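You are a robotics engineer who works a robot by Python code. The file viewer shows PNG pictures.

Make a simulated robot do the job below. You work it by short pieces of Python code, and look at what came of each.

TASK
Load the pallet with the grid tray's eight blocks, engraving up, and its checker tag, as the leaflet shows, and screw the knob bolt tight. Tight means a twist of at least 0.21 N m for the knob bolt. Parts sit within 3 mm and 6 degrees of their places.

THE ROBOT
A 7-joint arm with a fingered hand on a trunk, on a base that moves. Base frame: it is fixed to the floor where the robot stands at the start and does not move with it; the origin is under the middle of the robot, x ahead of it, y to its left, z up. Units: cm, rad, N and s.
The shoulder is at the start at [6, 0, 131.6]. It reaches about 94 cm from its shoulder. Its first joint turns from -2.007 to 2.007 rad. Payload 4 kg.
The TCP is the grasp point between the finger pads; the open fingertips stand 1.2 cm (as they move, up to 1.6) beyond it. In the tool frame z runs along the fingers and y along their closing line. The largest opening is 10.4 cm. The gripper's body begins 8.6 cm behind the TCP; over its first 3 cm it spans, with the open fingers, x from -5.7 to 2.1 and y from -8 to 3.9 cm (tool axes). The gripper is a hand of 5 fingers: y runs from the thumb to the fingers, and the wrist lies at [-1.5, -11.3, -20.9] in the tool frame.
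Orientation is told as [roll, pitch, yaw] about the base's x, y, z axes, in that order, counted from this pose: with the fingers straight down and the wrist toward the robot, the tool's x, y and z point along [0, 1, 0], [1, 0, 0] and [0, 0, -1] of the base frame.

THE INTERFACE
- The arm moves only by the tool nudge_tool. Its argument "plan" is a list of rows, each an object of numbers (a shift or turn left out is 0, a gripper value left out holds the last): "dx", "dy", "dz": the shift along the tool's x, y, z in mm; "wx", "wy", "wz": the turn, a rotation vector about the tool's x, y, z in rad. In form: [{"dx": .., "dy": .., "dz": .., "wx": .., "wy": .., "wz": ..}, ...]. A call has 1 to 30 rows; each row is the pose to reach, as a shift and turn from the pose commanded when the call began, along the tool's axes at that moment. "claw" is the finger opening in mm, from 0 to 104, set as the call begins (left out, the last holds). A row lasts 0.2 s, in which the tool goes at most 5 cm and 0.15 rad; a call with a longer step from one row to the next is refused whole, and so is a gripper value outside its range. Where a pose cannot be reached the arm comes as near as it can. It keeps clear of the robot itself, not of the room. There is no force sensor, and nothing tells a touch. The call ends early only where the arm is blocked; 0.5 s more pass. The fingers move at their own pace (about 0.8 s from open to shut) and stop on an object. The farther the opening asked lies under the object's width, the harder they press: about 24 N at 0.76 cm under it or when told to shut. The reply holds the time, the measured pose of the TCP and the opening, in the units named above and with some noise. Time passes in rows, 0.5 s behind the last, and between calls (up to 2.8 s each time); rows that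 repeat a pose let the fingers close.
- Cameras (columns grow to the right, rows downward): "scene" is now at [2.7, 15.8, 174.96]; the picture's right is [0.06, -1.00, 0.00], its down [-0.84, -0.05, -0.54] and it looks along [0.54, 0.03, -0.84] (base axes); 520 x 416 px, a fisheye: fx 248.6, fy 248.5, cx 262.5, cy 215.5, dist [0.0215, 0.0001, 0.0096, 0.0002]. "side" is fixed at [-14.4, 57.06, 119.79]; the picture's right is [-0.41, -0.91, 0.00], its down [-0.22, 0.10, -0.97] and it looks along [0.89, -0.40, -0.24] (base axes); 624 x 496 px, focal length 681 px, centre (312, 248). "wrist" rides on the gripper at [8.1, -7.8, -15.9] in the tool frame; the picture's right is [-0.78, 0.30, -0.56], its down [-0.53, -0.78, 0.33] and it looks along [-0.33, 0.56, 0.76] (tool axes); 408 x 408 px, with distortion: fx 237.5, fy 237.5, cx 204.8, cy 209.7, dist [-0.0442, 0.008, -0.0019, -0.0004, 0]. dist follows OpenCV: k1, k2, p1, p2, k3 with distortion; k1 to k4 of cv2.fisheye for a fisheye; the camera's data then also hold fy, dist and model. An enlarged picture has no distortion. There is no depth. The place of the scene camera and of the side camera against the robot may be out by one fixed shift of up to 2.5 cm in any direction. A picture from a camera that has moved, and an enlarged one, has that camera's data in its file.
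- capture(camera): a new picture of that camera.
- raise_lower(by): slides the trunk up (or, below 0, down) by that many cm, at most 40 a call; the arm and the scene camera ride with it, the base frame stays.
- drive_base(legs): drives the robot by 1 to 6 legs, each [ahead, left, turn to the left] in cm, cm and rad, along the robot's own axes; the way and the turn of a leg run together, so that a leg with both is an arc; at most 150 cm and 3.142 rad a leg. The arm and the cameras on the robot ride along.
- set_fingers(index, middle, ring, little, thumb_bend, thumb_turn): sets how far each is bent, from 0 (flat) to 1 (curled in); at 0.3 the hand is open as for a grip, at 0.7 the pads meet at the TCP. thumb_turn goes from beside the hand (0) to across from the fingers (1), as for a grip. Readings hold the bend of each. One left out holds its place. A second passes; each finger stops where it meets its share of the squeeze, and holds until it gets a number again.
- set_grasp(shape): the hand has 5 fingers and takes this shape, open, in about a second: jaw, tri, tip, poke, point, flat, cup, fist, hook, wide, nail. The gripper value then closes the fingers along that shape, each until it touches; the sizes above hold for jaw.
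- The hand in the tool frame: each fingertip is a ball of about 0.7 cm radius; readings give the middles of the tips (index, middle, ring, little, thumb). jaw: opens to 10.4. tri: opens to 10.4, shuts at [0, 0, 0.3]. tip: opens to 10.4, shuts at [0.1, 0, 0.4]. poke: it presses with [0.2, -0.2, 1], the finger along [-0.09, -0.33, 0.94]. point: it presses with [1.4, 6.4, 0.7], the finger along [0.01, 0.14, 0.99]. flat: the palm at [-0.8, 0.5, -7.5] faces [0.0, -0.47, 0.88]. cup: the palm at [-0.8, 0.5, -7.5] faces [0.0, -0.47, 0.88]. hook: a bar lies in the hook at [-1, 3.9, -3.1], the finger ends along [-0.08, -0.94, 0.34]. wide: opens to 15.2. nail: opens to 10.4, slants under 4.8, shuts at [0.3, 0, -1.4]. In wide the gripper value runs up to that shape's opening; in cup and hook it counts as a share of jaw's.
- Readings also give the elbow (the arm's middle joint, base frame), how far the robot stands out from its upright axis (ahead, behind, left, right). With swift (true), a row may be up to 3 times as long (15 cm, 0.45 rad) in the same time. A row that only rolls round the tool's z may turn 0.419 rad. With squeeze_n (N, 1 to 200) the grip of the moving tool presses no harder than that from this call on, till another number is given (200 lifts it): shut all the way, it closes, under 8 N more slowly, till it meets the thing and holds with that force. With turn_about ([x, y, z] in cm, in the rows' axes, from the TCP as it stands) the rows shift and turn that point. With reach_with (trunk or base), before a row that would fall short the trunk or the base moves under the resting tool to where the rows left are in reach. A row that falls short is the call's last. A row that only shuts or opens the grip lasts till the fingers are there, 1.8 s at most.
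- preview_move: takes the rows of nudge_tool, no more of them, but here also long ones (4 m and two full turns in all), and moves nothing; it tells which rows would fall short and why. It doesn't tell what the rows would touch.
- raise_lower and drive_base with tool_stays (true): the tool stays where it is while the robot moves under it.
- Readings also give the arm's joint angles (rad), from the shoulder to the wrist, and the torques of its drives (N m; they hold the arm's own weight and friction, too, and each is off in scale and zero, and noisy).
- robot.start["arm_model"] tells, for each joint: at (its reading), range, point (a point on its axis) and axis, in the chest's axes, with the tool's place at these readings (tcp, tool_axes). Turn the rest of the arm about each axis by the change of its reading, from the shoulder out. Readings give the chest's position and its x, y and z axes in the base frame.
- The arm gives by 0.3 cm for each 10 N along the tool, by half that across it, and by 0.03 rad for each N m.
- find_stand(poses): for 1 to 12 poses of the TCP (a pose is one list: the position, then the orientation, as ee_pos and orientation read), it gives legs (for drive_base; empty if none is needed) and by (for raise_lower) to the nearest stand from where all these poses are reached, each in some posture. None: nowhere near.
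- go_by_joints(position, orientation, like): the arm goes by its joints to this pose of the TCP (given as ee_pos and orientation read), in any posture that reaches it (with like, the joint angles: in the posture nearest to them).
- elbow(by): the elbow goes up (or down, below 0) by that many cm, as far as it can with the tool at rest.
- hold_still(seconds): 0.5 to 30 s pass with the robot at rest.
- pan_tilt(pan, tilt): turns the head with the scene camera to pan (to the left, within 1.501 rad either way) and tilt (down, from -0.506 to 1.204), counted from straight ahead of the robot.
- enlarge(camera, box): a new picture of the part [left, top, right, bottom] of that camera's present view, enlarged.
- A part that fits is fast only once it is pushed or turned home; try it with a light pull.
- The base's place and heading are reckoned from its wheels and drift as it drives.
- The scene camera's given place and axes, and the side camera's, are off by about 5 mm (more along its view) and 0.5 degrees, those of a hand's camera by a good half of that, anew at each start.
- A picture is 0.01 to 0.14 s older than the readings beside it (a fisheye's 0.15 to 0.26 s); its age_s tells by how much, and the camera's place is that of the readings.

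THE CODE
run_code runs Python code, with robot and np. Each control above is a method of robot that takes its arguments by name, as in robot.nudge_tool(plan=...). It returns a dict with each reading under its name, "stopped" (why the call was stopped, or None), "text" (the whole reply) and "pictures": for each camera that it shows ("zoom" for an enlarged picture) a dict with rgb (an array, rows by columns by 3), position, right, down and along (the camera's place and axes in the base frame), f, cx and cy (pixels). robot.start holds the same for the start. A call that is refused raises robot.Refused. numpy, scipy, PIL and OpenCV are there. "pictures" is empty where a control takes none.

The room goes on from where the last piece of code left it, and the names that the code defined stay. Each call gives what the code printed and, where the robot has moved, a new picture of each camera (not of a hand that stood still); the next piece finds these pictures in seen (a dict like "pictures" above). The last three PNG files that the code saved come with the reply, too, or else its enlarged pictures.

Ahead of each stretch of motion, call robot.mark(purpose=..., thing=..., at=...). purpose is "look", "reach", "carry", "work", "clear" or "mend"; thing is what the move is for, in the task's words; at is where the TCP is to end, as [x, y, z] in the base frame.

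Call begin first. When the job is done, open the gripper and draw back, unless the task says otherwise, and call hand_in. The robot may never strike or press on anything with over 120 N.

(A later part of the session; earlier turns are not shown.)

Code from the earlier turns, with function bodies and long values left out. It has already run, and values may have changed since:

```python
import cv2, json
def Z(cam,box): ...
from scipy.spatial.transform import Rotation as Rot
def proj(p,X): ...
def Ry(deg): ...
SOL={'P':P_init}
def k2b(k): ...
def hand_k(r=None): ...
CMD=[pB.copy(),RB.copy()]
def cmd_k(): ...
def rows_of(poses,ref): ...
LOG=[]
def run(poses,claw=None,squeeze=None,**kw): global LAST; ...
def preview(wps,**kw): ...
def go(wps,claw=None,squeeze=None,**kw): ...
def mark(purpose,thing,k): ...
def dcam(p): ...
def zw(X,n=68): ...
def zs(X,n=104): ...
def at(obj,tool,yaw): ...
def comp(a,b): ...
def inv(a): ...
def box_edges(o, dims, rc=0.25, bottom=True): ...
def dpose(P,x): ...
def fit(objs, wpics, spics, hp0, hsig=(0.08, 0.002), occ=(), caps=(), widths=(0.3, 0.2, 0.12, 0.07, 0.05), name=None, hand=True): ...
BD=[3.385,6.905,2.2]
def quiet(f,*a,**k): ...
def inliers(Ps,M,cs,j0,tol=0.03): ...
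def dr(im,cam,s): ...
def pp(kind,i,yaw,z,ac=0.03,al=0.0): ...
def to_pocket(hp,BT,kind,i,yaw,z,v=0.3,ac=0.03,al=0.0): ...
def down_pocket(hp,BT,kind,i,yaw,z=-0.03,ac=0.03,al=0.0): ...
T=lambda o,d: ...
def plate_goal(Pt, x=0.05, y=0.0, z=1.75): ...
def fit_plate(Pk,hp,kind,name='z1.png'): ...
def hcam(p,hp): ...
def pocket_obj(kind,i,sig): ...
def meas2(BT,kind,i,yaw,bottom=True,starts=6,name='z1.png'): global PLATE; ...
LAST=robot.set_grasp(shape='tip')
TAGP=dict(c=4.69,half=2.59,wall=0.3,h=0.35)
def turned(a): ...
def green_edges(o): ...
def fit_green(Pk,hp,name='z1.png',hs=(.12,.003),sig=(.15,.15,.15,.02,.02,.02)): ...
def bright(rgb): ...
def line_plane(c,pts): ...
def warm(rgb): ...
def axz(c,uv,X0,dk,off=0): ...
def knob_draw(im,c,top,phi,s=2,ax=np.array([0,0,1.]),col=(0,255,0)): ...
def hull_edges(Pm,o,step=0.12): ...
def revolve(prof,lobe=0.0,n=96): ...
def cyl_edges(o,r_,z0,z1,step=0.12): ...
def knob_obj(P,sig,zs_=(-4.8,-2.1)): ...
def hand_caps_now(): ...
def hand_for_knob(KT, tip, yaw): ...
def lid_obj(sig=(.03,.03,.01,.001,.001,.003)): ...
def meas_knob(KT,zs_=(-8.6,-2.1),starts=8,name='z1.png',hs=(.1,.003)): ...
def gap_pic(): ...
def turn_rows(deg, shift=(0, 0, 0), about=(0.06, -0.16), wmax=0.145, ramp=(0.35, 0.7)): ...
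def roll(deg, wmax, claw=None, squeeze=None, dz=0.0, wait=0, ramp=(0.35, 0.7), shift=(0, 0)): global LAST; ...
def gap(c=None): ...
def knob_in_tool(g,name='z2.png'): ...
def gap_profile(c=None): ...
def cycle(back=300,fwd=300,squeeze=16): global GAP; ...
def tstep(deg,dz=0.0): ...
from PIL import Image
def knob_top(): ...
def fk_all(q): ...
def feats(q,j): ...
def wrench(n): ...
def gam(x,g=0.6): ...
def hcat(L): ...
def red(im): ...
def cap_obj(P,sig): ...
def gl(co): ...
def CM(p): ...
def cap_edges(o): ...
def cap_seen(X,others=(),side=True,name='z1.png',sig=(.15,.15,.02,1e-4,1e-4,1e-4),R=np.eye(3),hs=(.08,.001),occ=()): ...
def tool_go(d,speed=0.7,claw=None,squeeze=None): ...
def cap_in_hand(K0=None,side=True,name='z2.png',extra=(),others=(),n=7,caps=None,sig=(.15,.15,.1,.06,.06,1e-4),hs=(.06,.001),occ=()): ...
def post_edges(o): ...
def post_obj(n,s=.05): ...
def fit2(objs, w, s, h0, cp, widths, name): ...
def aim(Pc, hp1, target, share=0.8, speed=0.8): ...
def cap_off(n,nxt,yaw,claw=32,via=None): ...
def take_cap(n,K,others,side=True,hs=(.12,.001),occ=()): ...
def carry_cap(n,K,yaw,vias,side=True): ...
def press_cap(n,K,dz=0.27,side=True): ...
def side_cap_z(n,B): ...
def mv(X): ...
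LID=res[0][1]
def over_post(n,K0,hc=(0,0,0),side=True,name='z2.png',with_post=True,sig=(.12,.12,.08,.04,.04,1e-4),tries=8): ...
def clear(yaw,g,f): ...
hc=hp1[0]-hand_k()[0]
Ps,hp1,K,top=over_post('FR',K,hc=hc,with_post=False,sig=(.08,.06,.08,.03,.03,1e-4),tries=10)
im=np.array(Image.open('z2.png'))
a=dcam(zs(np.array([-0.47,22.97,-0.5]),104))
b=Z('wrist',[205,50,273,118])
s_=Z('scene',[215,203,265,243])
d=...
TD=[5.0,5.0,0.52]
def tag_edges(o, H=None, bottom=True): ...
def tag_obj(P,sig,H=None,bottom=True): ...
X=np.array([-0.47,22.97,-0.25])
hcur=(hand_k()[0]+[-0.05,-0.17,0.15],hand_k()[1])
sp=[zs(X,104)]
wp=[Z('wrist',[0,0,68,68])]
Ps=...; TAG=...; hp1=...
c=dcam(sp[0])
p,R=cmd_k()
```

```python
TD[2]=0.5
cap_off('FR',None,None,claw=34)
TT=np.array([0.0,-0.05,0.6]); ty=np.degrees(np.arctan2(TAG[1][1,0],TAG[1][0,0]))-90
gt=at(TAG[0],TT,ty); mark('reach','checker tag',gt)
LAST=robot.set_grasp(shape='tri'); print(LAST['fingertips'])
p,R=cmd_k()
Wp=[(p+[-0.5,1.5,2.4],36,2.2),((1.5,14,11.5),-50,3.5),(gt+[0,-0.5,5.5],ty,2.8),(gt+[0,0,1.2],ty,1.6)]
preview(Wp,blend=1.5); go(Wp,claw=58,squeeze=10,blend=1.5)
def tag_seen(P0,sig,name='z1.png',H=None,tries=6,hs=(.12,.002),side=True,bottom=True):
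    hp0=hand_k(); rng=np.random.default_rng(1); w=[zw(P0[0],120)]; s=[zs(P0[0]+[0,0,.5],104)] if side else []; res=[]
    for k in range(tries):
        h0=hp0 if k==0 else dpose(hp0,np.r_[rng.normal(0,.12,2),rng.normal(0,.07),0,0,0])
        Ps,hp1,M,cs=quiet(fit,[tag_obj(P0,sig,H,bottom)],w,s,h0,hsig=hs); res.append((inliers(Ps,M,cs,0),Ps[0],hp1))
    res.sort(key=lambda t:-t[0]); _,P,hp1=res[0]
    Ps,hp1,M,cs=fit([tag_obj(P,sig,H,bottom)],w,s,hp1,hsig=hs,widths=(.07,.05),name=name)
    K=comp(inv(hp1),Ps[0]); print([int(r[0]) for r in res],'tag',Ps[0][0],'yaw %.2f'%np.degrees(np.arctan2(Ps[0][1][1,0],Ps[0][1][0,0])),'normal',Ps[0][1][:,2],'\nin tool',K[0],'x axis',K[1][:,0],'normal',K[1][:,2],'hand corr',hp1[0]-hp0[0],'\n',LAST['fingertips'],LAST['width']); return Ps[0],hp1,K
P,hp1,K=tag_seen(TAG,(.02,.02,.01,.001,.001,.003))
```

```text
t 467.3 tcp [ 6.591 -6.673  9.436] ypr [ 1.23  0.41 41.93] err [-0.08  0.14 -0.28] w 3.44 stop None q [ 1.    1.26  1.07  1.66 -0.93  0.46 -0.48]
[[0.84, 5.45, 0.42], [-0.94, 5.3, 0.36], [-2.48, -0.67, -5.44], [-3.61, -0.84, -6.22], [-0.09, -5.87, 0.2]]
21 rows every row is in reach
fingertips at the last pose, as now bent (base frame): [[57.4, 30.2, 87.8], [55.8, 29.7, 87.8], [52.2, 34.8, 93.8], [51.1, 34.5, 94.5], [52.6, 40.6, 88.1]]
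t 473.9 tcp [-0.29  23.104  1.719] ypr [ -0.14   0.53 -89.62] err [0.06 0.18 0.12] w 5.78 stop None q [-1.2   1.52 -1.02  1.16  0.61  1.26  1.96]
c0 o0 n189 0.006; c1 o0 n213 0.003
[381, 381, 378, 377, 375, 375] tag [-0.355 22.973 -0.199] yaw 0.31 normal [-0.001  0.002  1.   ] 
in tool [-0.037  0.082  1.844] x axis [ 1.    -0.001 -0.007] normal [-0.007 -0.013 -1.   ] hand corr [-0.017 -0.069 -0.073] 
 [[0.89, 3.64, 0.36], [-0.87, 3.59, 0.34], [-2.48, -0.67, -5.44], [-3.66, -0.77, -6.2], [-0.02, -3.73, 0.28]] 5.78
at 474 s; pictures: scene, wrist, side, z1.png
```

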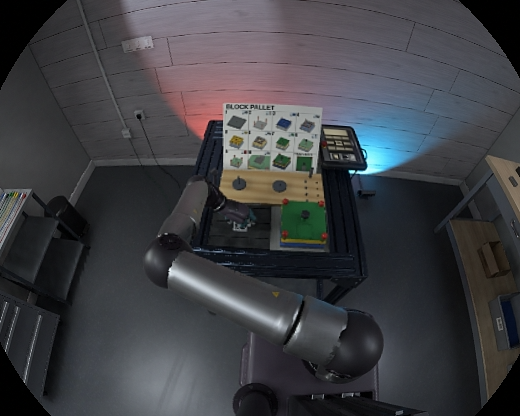

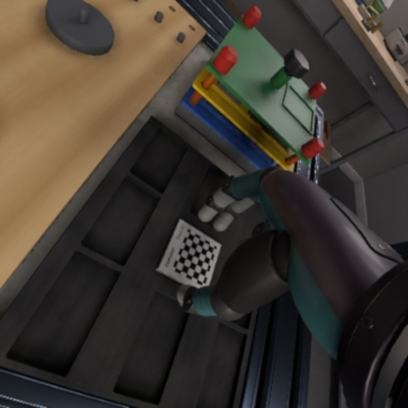

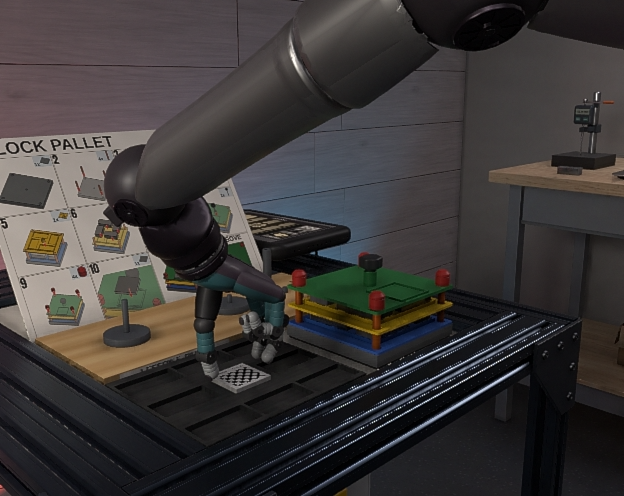

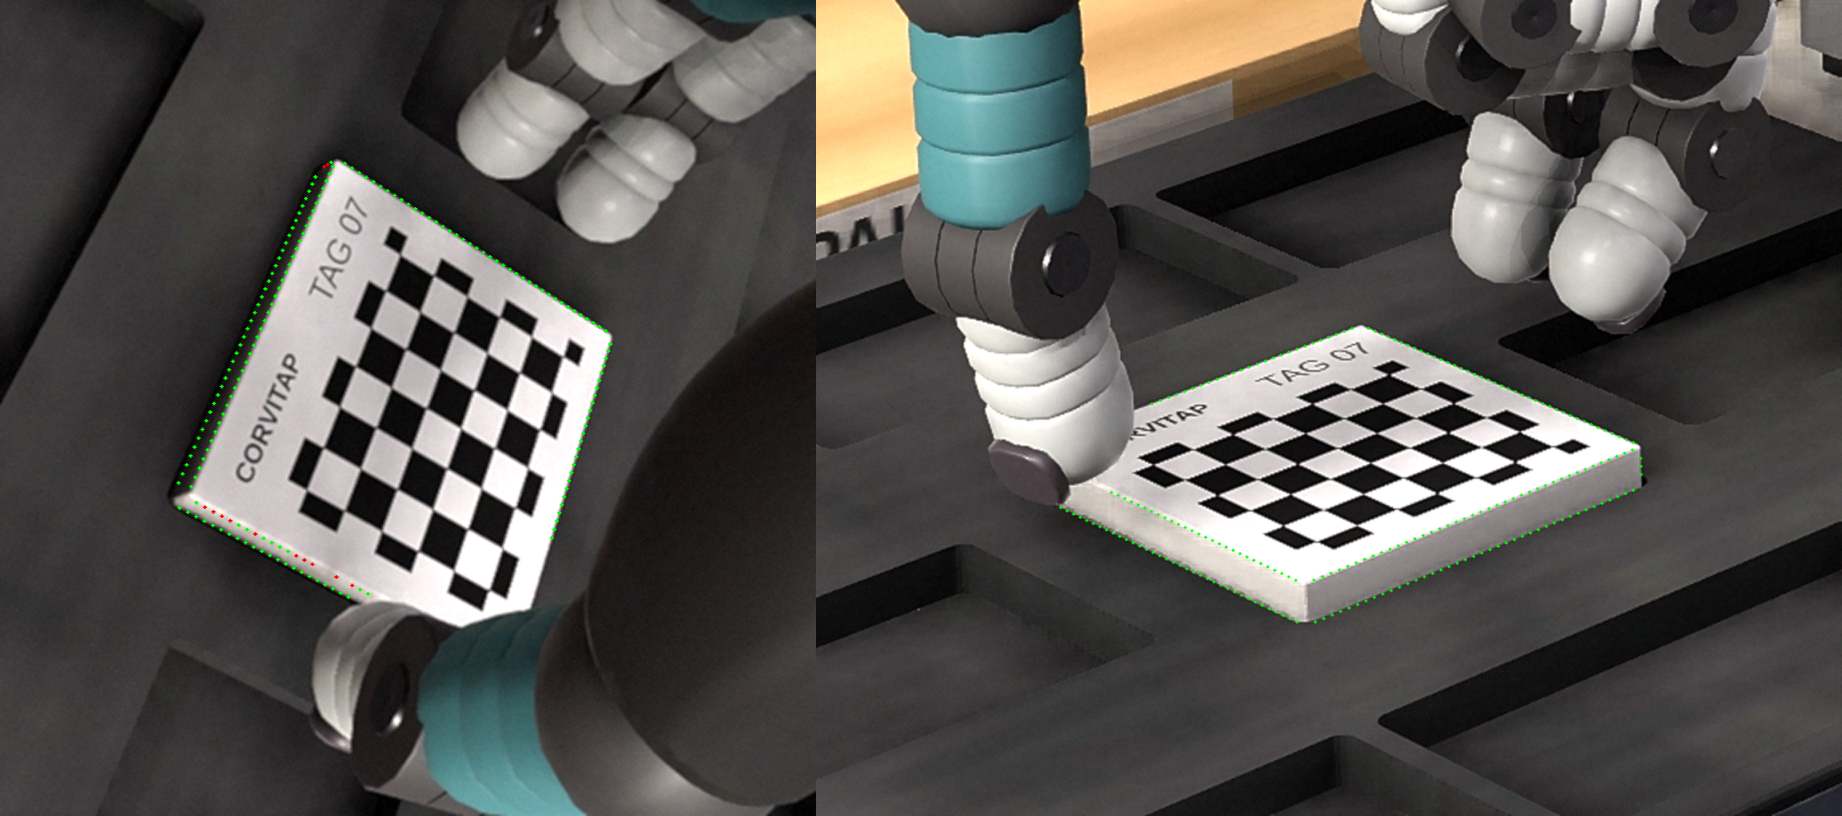

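```python
Kd=(np.array([0.0,-0.04,0.58]),np.diag([1.,-1,-1])@Rot.from_rotvec([0,0,0]).as_matrix())
ht=comp(P,inv(Kd)); p,R=cmd_k(); dR=ht[1]@hp1[1].T; print(Rot.from_matrix(dR).as_rotvec(),ht[0]-hp1[0])
go([(p+ht[0]-hp1[0],dR@R,0.6)])
print(LAST['joint torques'])
P,hp1,K=tag_seen(TAG,(.02,.02,.01,.001,.001,.003))
a=dcam(zs(TAG[0]+[0,3.2,0.2],32)); b=dcam(zs(TAG[0]+[0,-3.2,0.2],32))
Image.fromarray(hcat([cv2.resize(gam(x['rgb']),None,fx=1.4,fy=1.4,interpolation=cv2.INTER_CUBIC) for x in(a,b)])).save('g1.png')
```

```text
[-0.013 -0.007  0.   ] [-0.048 -0.101 -1.264]
t 474.9 tcp [-0.317 23.007  0.619] ypr [  0.32  -0.21 -89.62] err [0.08 0.19 0.29] w 5.79 stop None q [-1.2   1.54 -1.01  1.14  0.61  1.25  1.98]
[-0.14, -19.56, -7.24, -1.14, -0.69, 0.33, 0.09]
c0 o0 n183 0.006; c1 o0 n194 0.003
[362, 359, 357, 353, 351, 350] tag [-0.356 22.972 -0.198] yaw 0.31 normal [-0.001  0.002  1.   ] 
in tool [-0.065 -0.014  0.73 ] x axis [ 1.    -0.     0.001] normal [ 0.001  0.    -1.   ] hand corr [ 0.025 -0.047 -0.087] 
 [[0.89, 3.64, 0.36], [-0.87, 3.59, 0.34], [-2.48, -0.67, -5.44], [-3.66, -0.77, -6.2], [-0.02, -3.73, 0.28]] 5.79
at 475 s; pictures: scene, wrist, side, z1.png, g1.png
```

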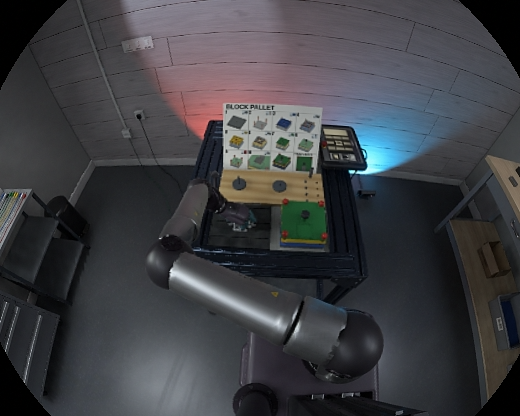

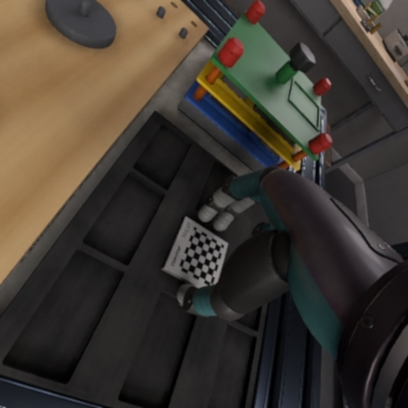

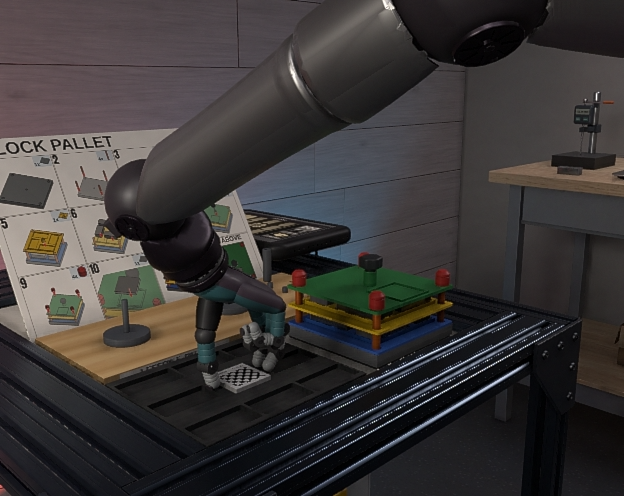

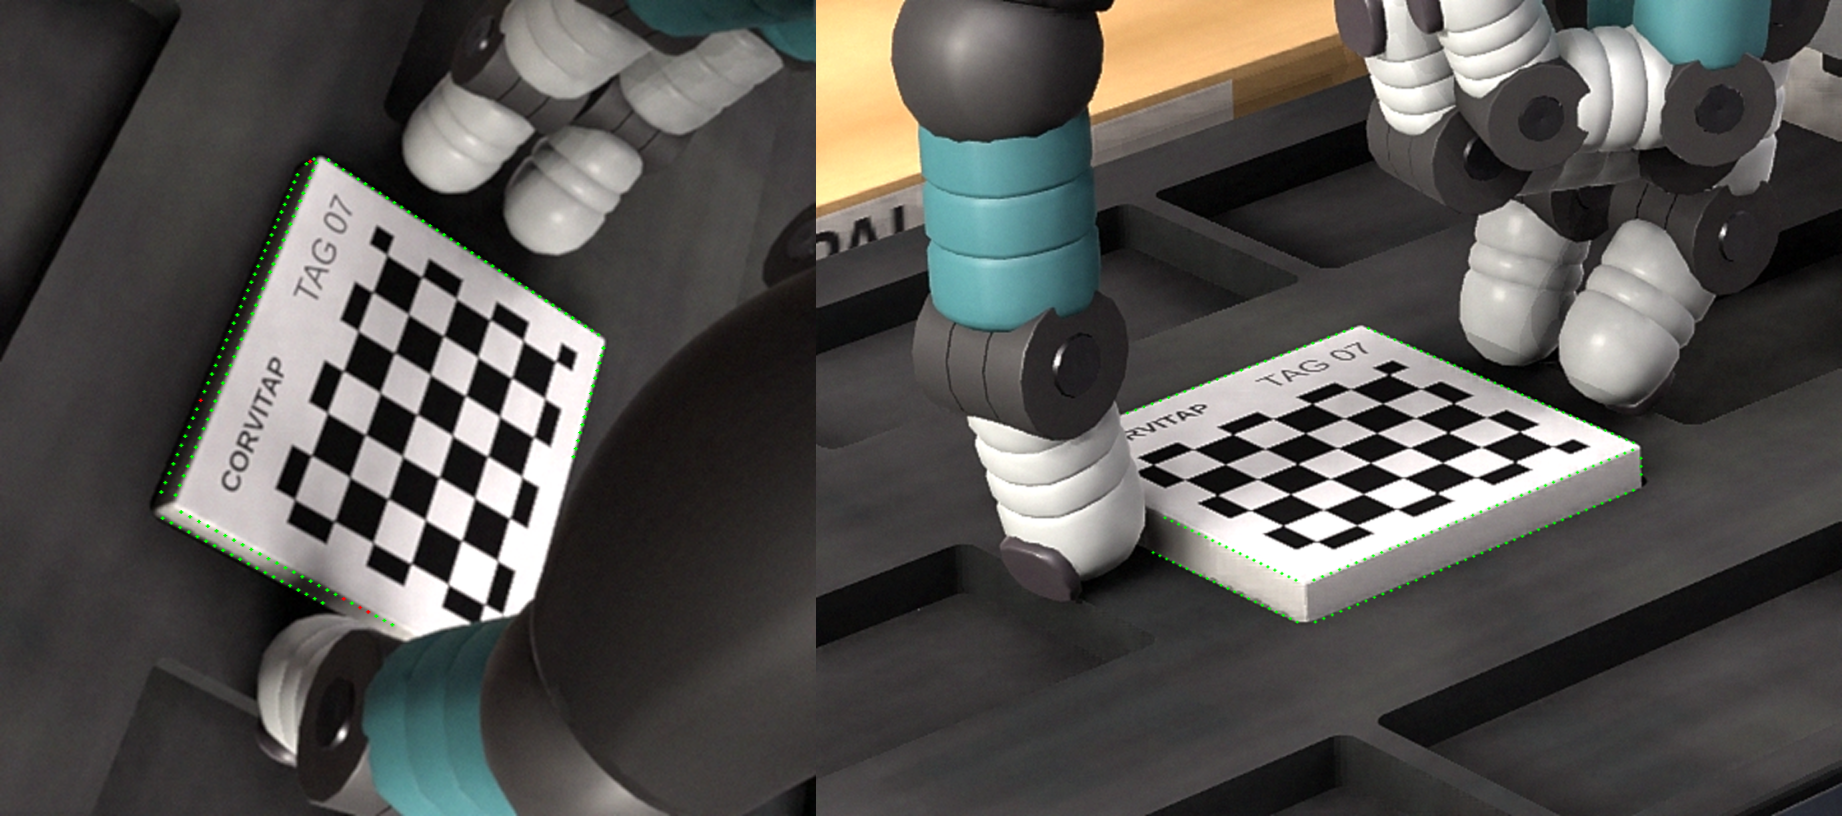

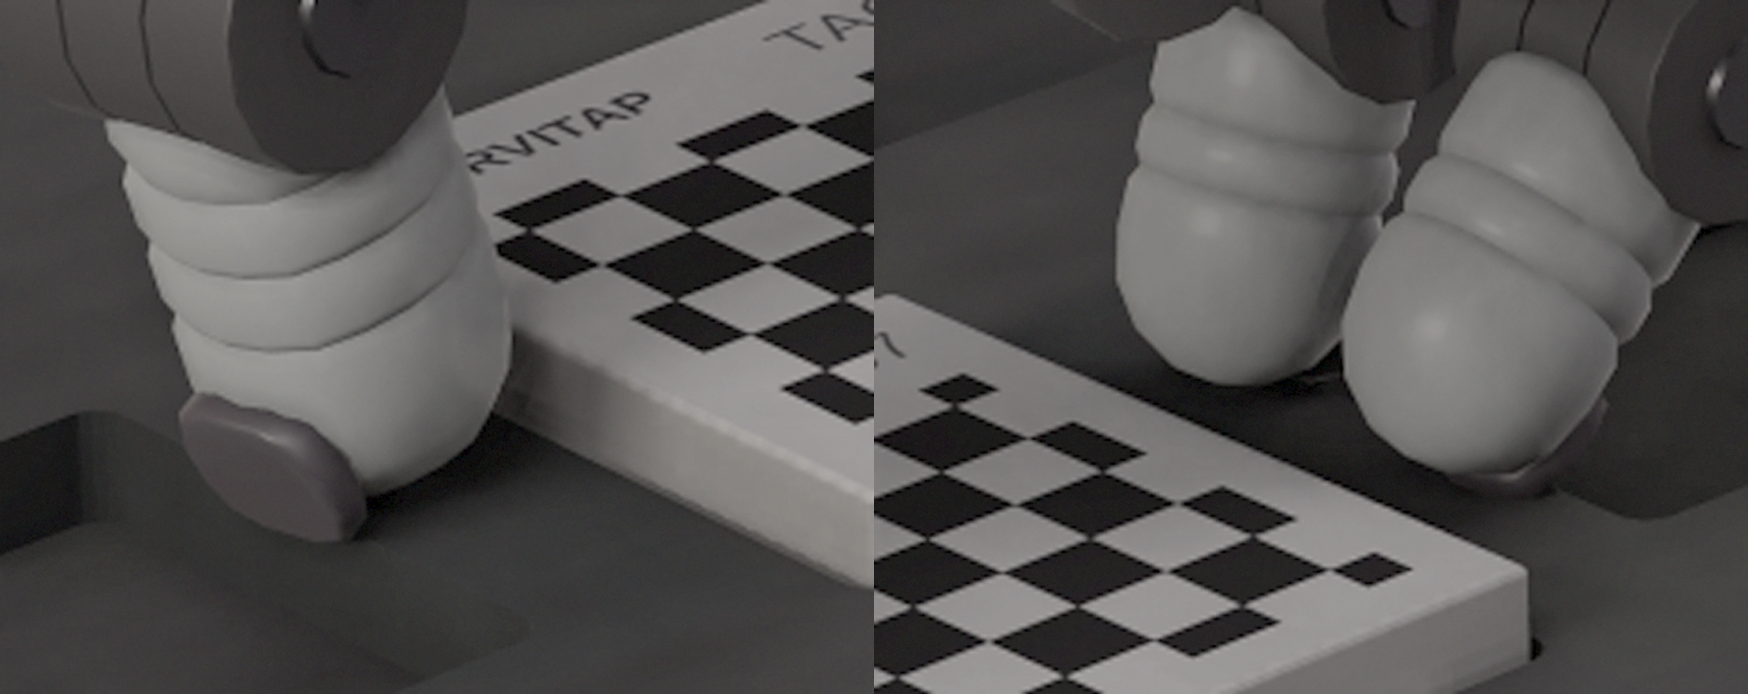

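```python
p,R=cmd_k(); Rn=R@Rot.from_rotvec([-0.010,0,0]).as_matrix()
print('thumb dz (down +):',(Rot.from_rotvec([-0.010,0,0]).as_matrix()@[0,-3.3,0.3])[2]-0.3)
pn=p+R@[-0.04,0,0.0]
run([(k2b(pn),SOL['Rk']@Rn)]*2,0,8)
print(LAST['joint torques'])
P,hp1,K=tag_seen(TAG,(.05,.05,.05,.01,.01,.01))
a=dcam(zs(TAG[0]+[0,3.0,0.2],32)); b=dcam(zs(TAG[0]+[0,-3.0,0.2],32))
Image.fromarray(hcat([cv2.resize(gam(x['rgb']),None,fx=1.4,fy=1.4,interpolation=cv2.INTER_CUBIC) for x in(a,b)])).save('g1.png')
```

```text
thumb dz (down +): 0.03298445012774959
t 476.0 tcp [-0.318 23.147  0.599] ypr [  0.38  -0.55 -89.62] err [0.12 0.33 0.27] w 4.62 stop None q [-1.21  1.55 -1.01  1.14  0.6   1.26  1.98]
[0.2, -18.47, -6.11, 0.08, -0.71, 0.26, -0.02]
c0 o0 n154 0.007; c1 o0 n151 0.009
[265, 264, 264, 262, 262, 259] tag [-0.329 23.045 -0.219] yaw 0.01 normal [-0.001  0.002  1.   ] 
in tool [-0.013 -0.022  0.828] x axis [1.    0.005 0.002] normal [ 0.002  0.006 -1.   ] hand corr [-0.001 -0.117  0.01 ] 
 [[0.87, 3.02, 0.34], [-0.89, 3.02, 0.38], [-2.48, -0.67, -5.44], [-3.66, -0.77, -6.2], [-0.02, -3.21, 0.31]] 4.62
at 476 s; pictures: scene, wrist, side, z1.png, g1.png
```

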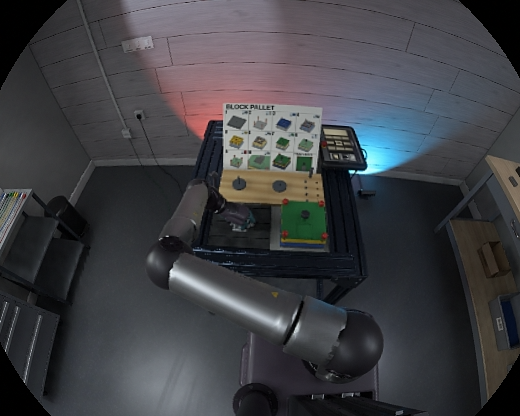

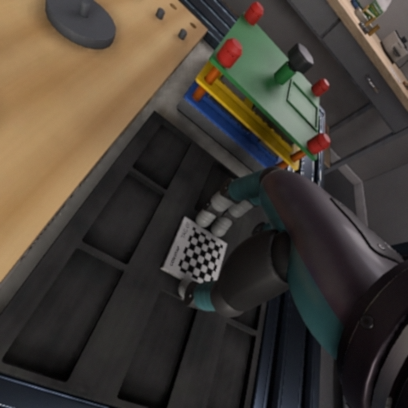

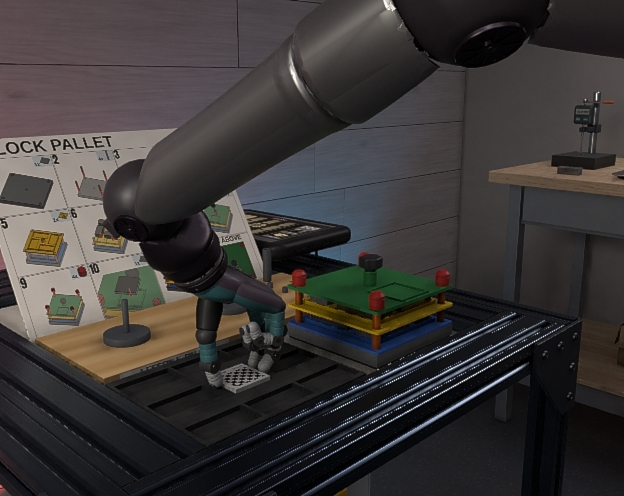

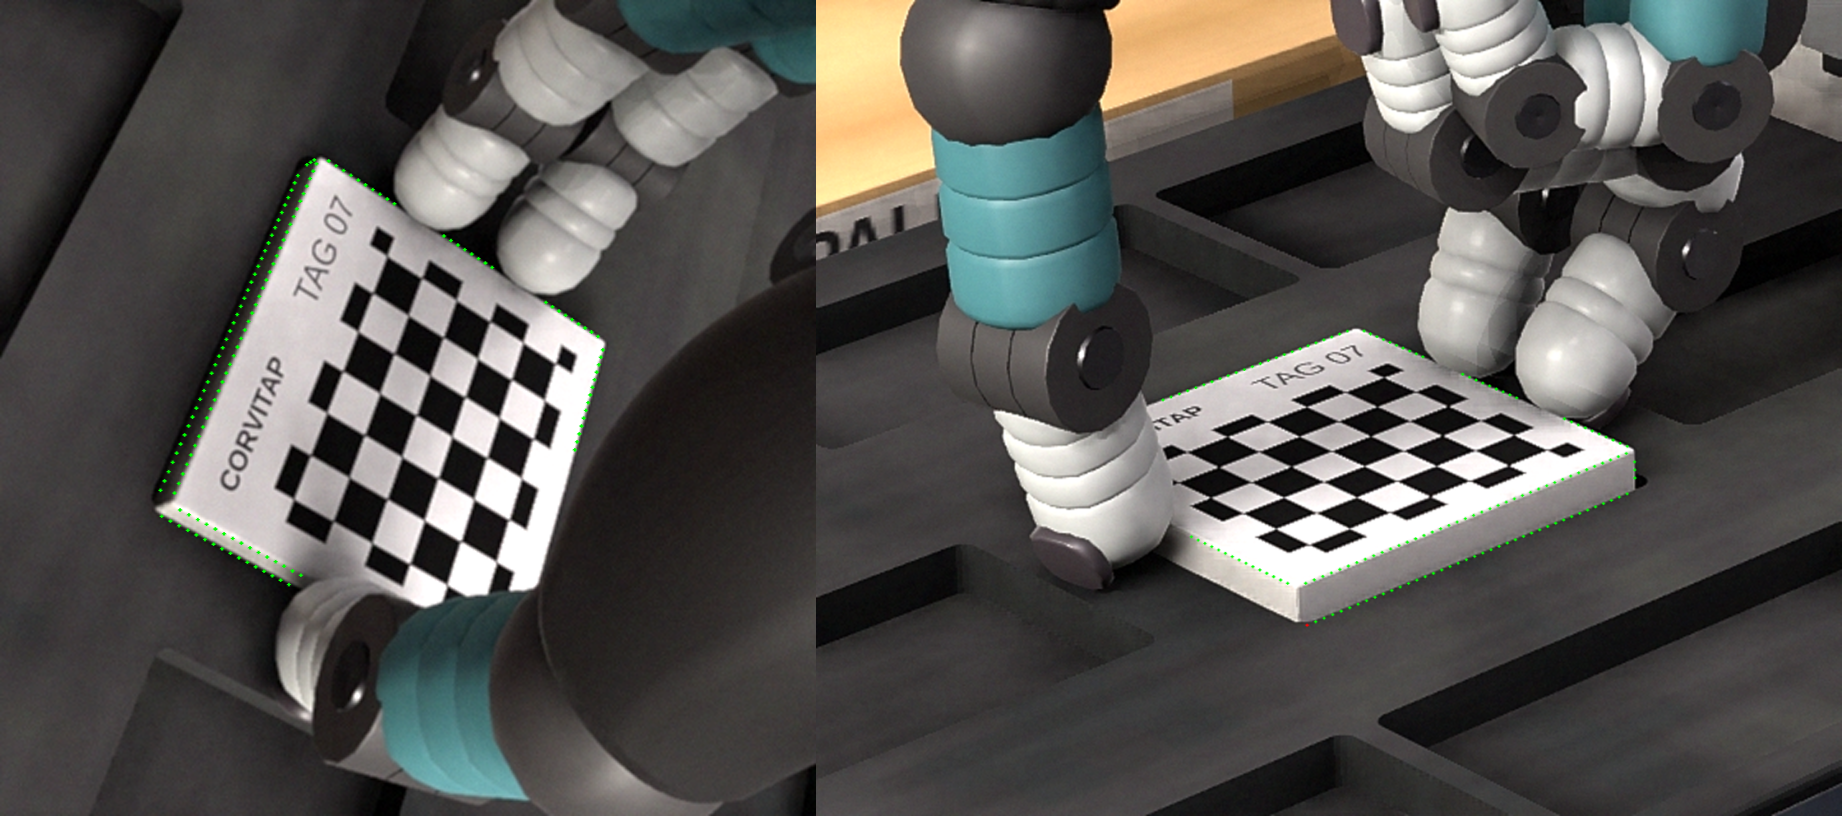

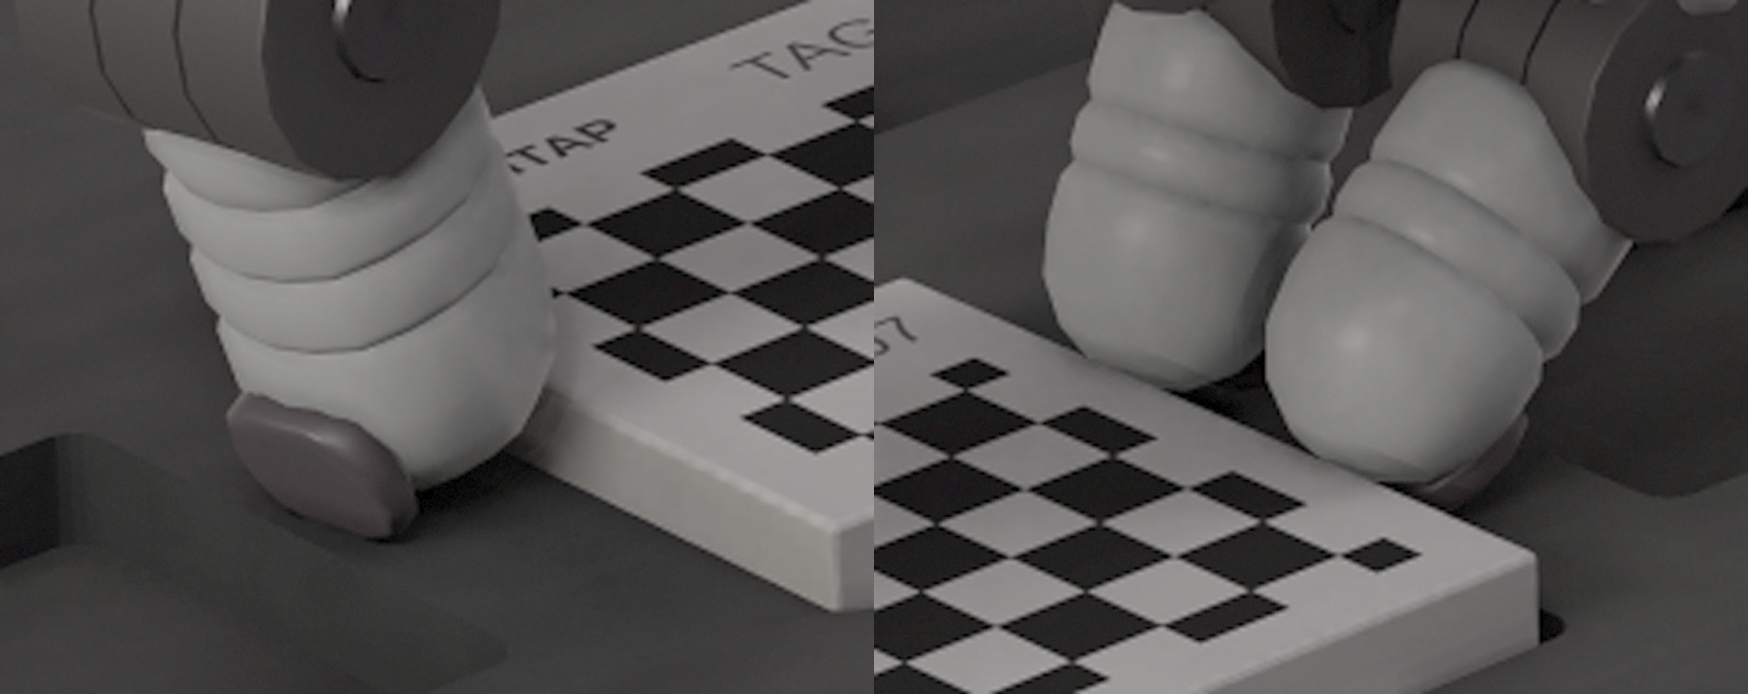

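```python
PK=np.array(LID[0]+LID[1]@[TAGP['c'],0,0]); print(PK)
mark('carry','checker tag',PK+[0,0,1.7])
p,R=cmd_k(); go([(p+[0,0,0.55],None,0.2)])
print(LAST['joint torques'])
P,hp1,K=tag_seen((P[0]+[0,0,.2],P[1]),(.1,.1,.3,.04,.04,.02),bottom=False)
a=dcam(zs(TAG[0]+[0,3.0,0.2],32)); b=dcam(zs(TAG[0]+[0,-3.0,0.2],32))
Image.fromarray(hcat([cv2.resize(gam(x['rgb']),None,fx=1.4,fy=1.4,interpolation=cv2.INTER_CUBIC) for x in(a,b)])).save('g1.png')
```

```text
[-4.782  0.003  5.433]
t 477.3 tcp [-0.518 23.126  0.919] ypr [  0.15  -0.95 -89.62] err [-0.08  0.3   0.04] w 3.7 stop None q [-1.21  1.54 -1.02  1.14  0.6   1.26  1.98]
[-0.25, -20.8, -8.1, -0.97, -0.95, 0.34, 0.08]
c0 o0 n86 0.012; c1 o0 n106 0.007
[150, 141, 139, 139, 139, 112] tag [-0.509 22.943 -0.108] yaw 0.64 normal [-0.001 -0.011  1.   ] 
in tool [-0.002  0.059  1.074] x axis [ 1.    -0.005 -0.003] normal [-0.002  0.027 -1.   ] hand corr [ 0.011 -0.108  0.046] 
 [[0.94, 2.49, 0.3], [-0.88, 2.72, 0.36], [-2.56, -0.77, -6.26], [-3.57, -0.76, -6.79], [0.0, -2.38, 0.22]] 3.7
at 477 s; pictures: scene, wrist, side, z1.png, g1.png
```

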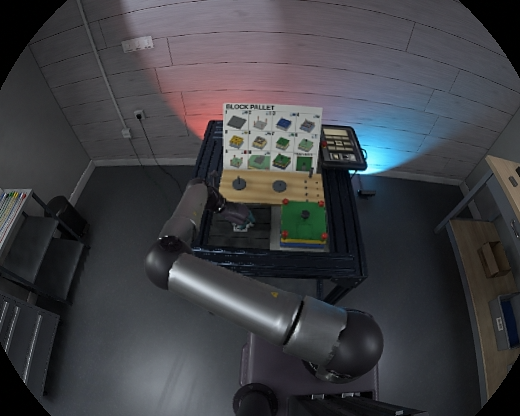

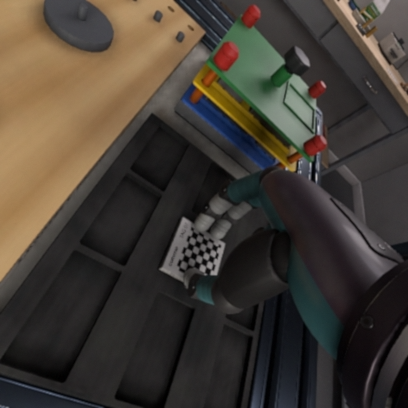

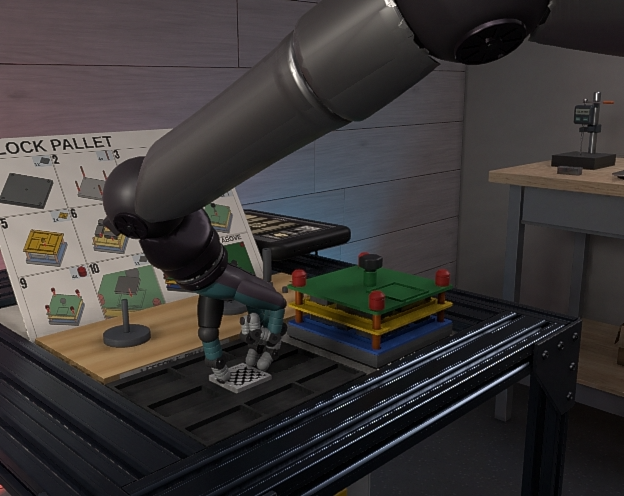

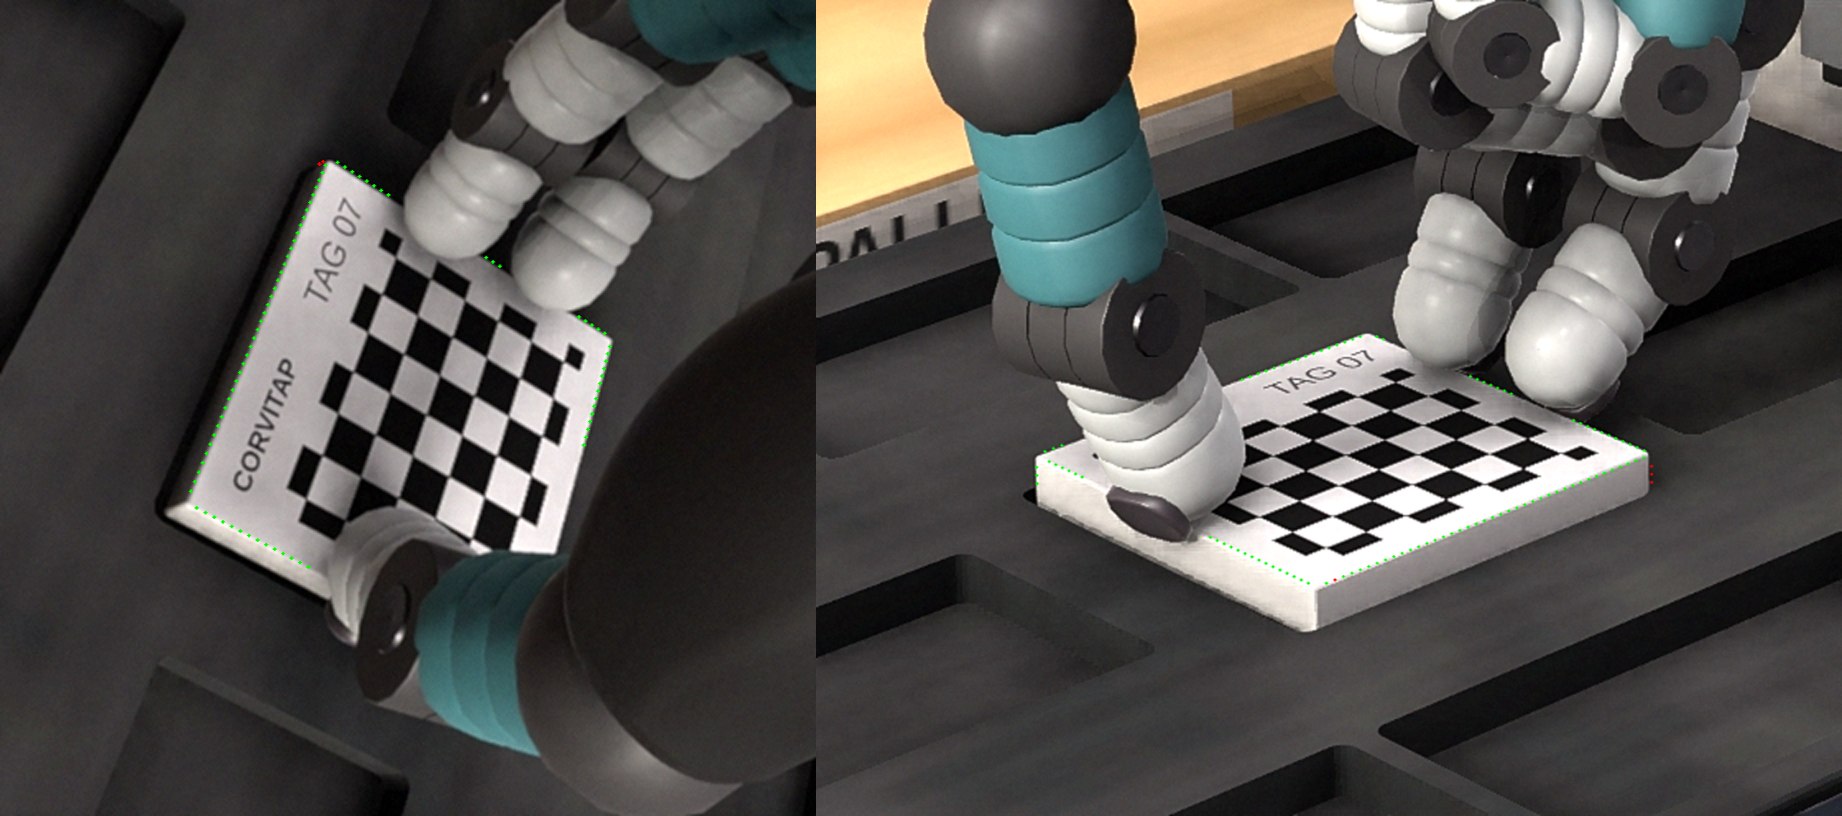

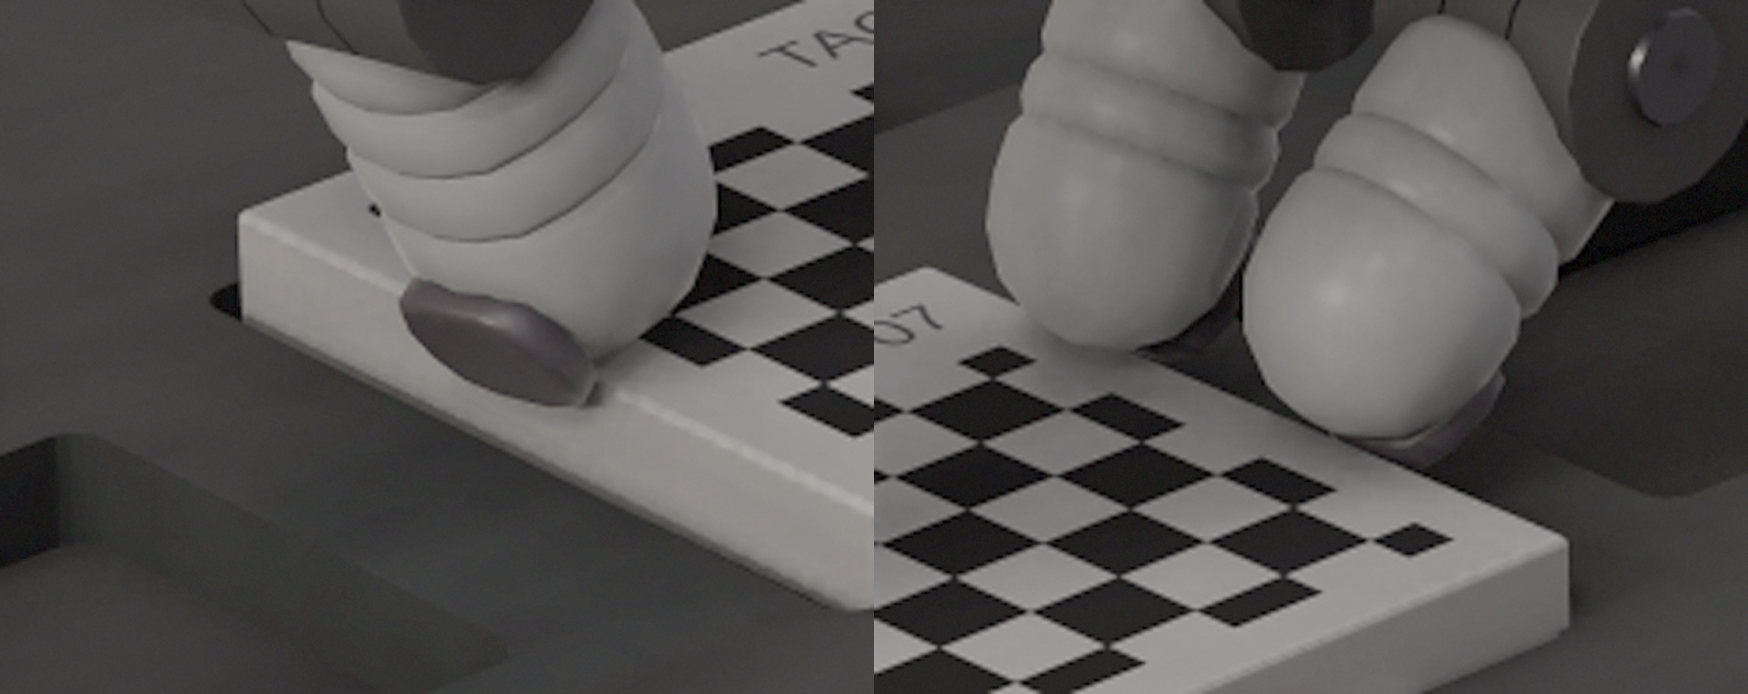

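```python
p,R=cmd_k(); g=at(TAG[0],[0,-0.05,2.9],ty)
mark('mend','checker tag',g)
run([(CMD[0].copy(),CMD[1].copy())]+[(k2b(p+(g-p)*t),SOL['Rk']@Ry(ty)) for t in (0.15,0.6,1.0)],58,8)
LAST=robot.set_grasp(shape='nail'); print(LAST['fingertips'],LAST['width'])
go([(g-[0,0,0.9],None,0.3)],claw=54,squeeze=6)
print(LAST['fingertips'],LAST['width'],LAST['bend'])
P,hp1,K=tag_seen(TAG,(.12,.12,.01,.001,.001,.02))
a=dcam(zs(TAG[0]+[0,3.0,2.2],48)); b=dcam(zs(TAG[0]+[0,-3.0,2.2],48))
Image.fromarray(hcat([cv2.resize(gam(x['rgb']),None,fx=1.4,fy=1.4,interpolation=cv2.INTER_CUBIC) for x in(a,b)])).save('g1.png')
```

```text
t 479.2 tcp [-0.291 23.157  2.779] ypr [ -0.42   0.31 -89.68] err [0.05 0.24 0.08] w 5.67 stop None q [-1.21  1.5  -1.02  1.17  0.59  1.27  1.95]
[[0.02, 5.91, 0.22], [-0.93, -0.44, -4.33], [-2.47, -0.7, -5.52], [-3.57, -0.92, -6.19], [0.06, -5.96, 0.17]] 9.35
t 481.6 tcp [-0.412 23.15   1.929] ypr [ -0.42   0.19 -89.68] err [-0.07  0.23  0.13] w 5.58 stop None q [-1.2   1.51 -1.01  1.16  0.6   1.26  1.96]
[[-0.02, 3.24, -0.87], [-0.86, -0.27, -4.79], [-2.49, -0.72, -5.51], [-3.58, -0.85, -6.21], [0.0, -3.45, -0.79]] 5.58 [0.56, 0.93, 0.95, 0.96, 0.38, 1.0]
c0 o0 n197 0.006; c1 o0 n222 0.006
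[365, 365, 362, 362, 361, 305] tag [-0.433 22.91  -0.197] yaw 0.70 normal [-0.001  0.002  1.   ] 
in tool [-0.022  0.067  2.012] x axis [ 1.    -0.008 -0.013] normal [-0.013 -0.007 -1.   ] hand corr [ 0.024 -0.183 -0.114] 
 [[-0.02, 3.24, -0.87], [-0.86, -0.27, -4.79], [-2.49, -0.72, -5.51], [-3.58, -0.85, -6.21], [0.0, -3.45, -0.79]] 5.58
at 482 s; pictures: scene, wrist, side, z1.png, g1.png
```

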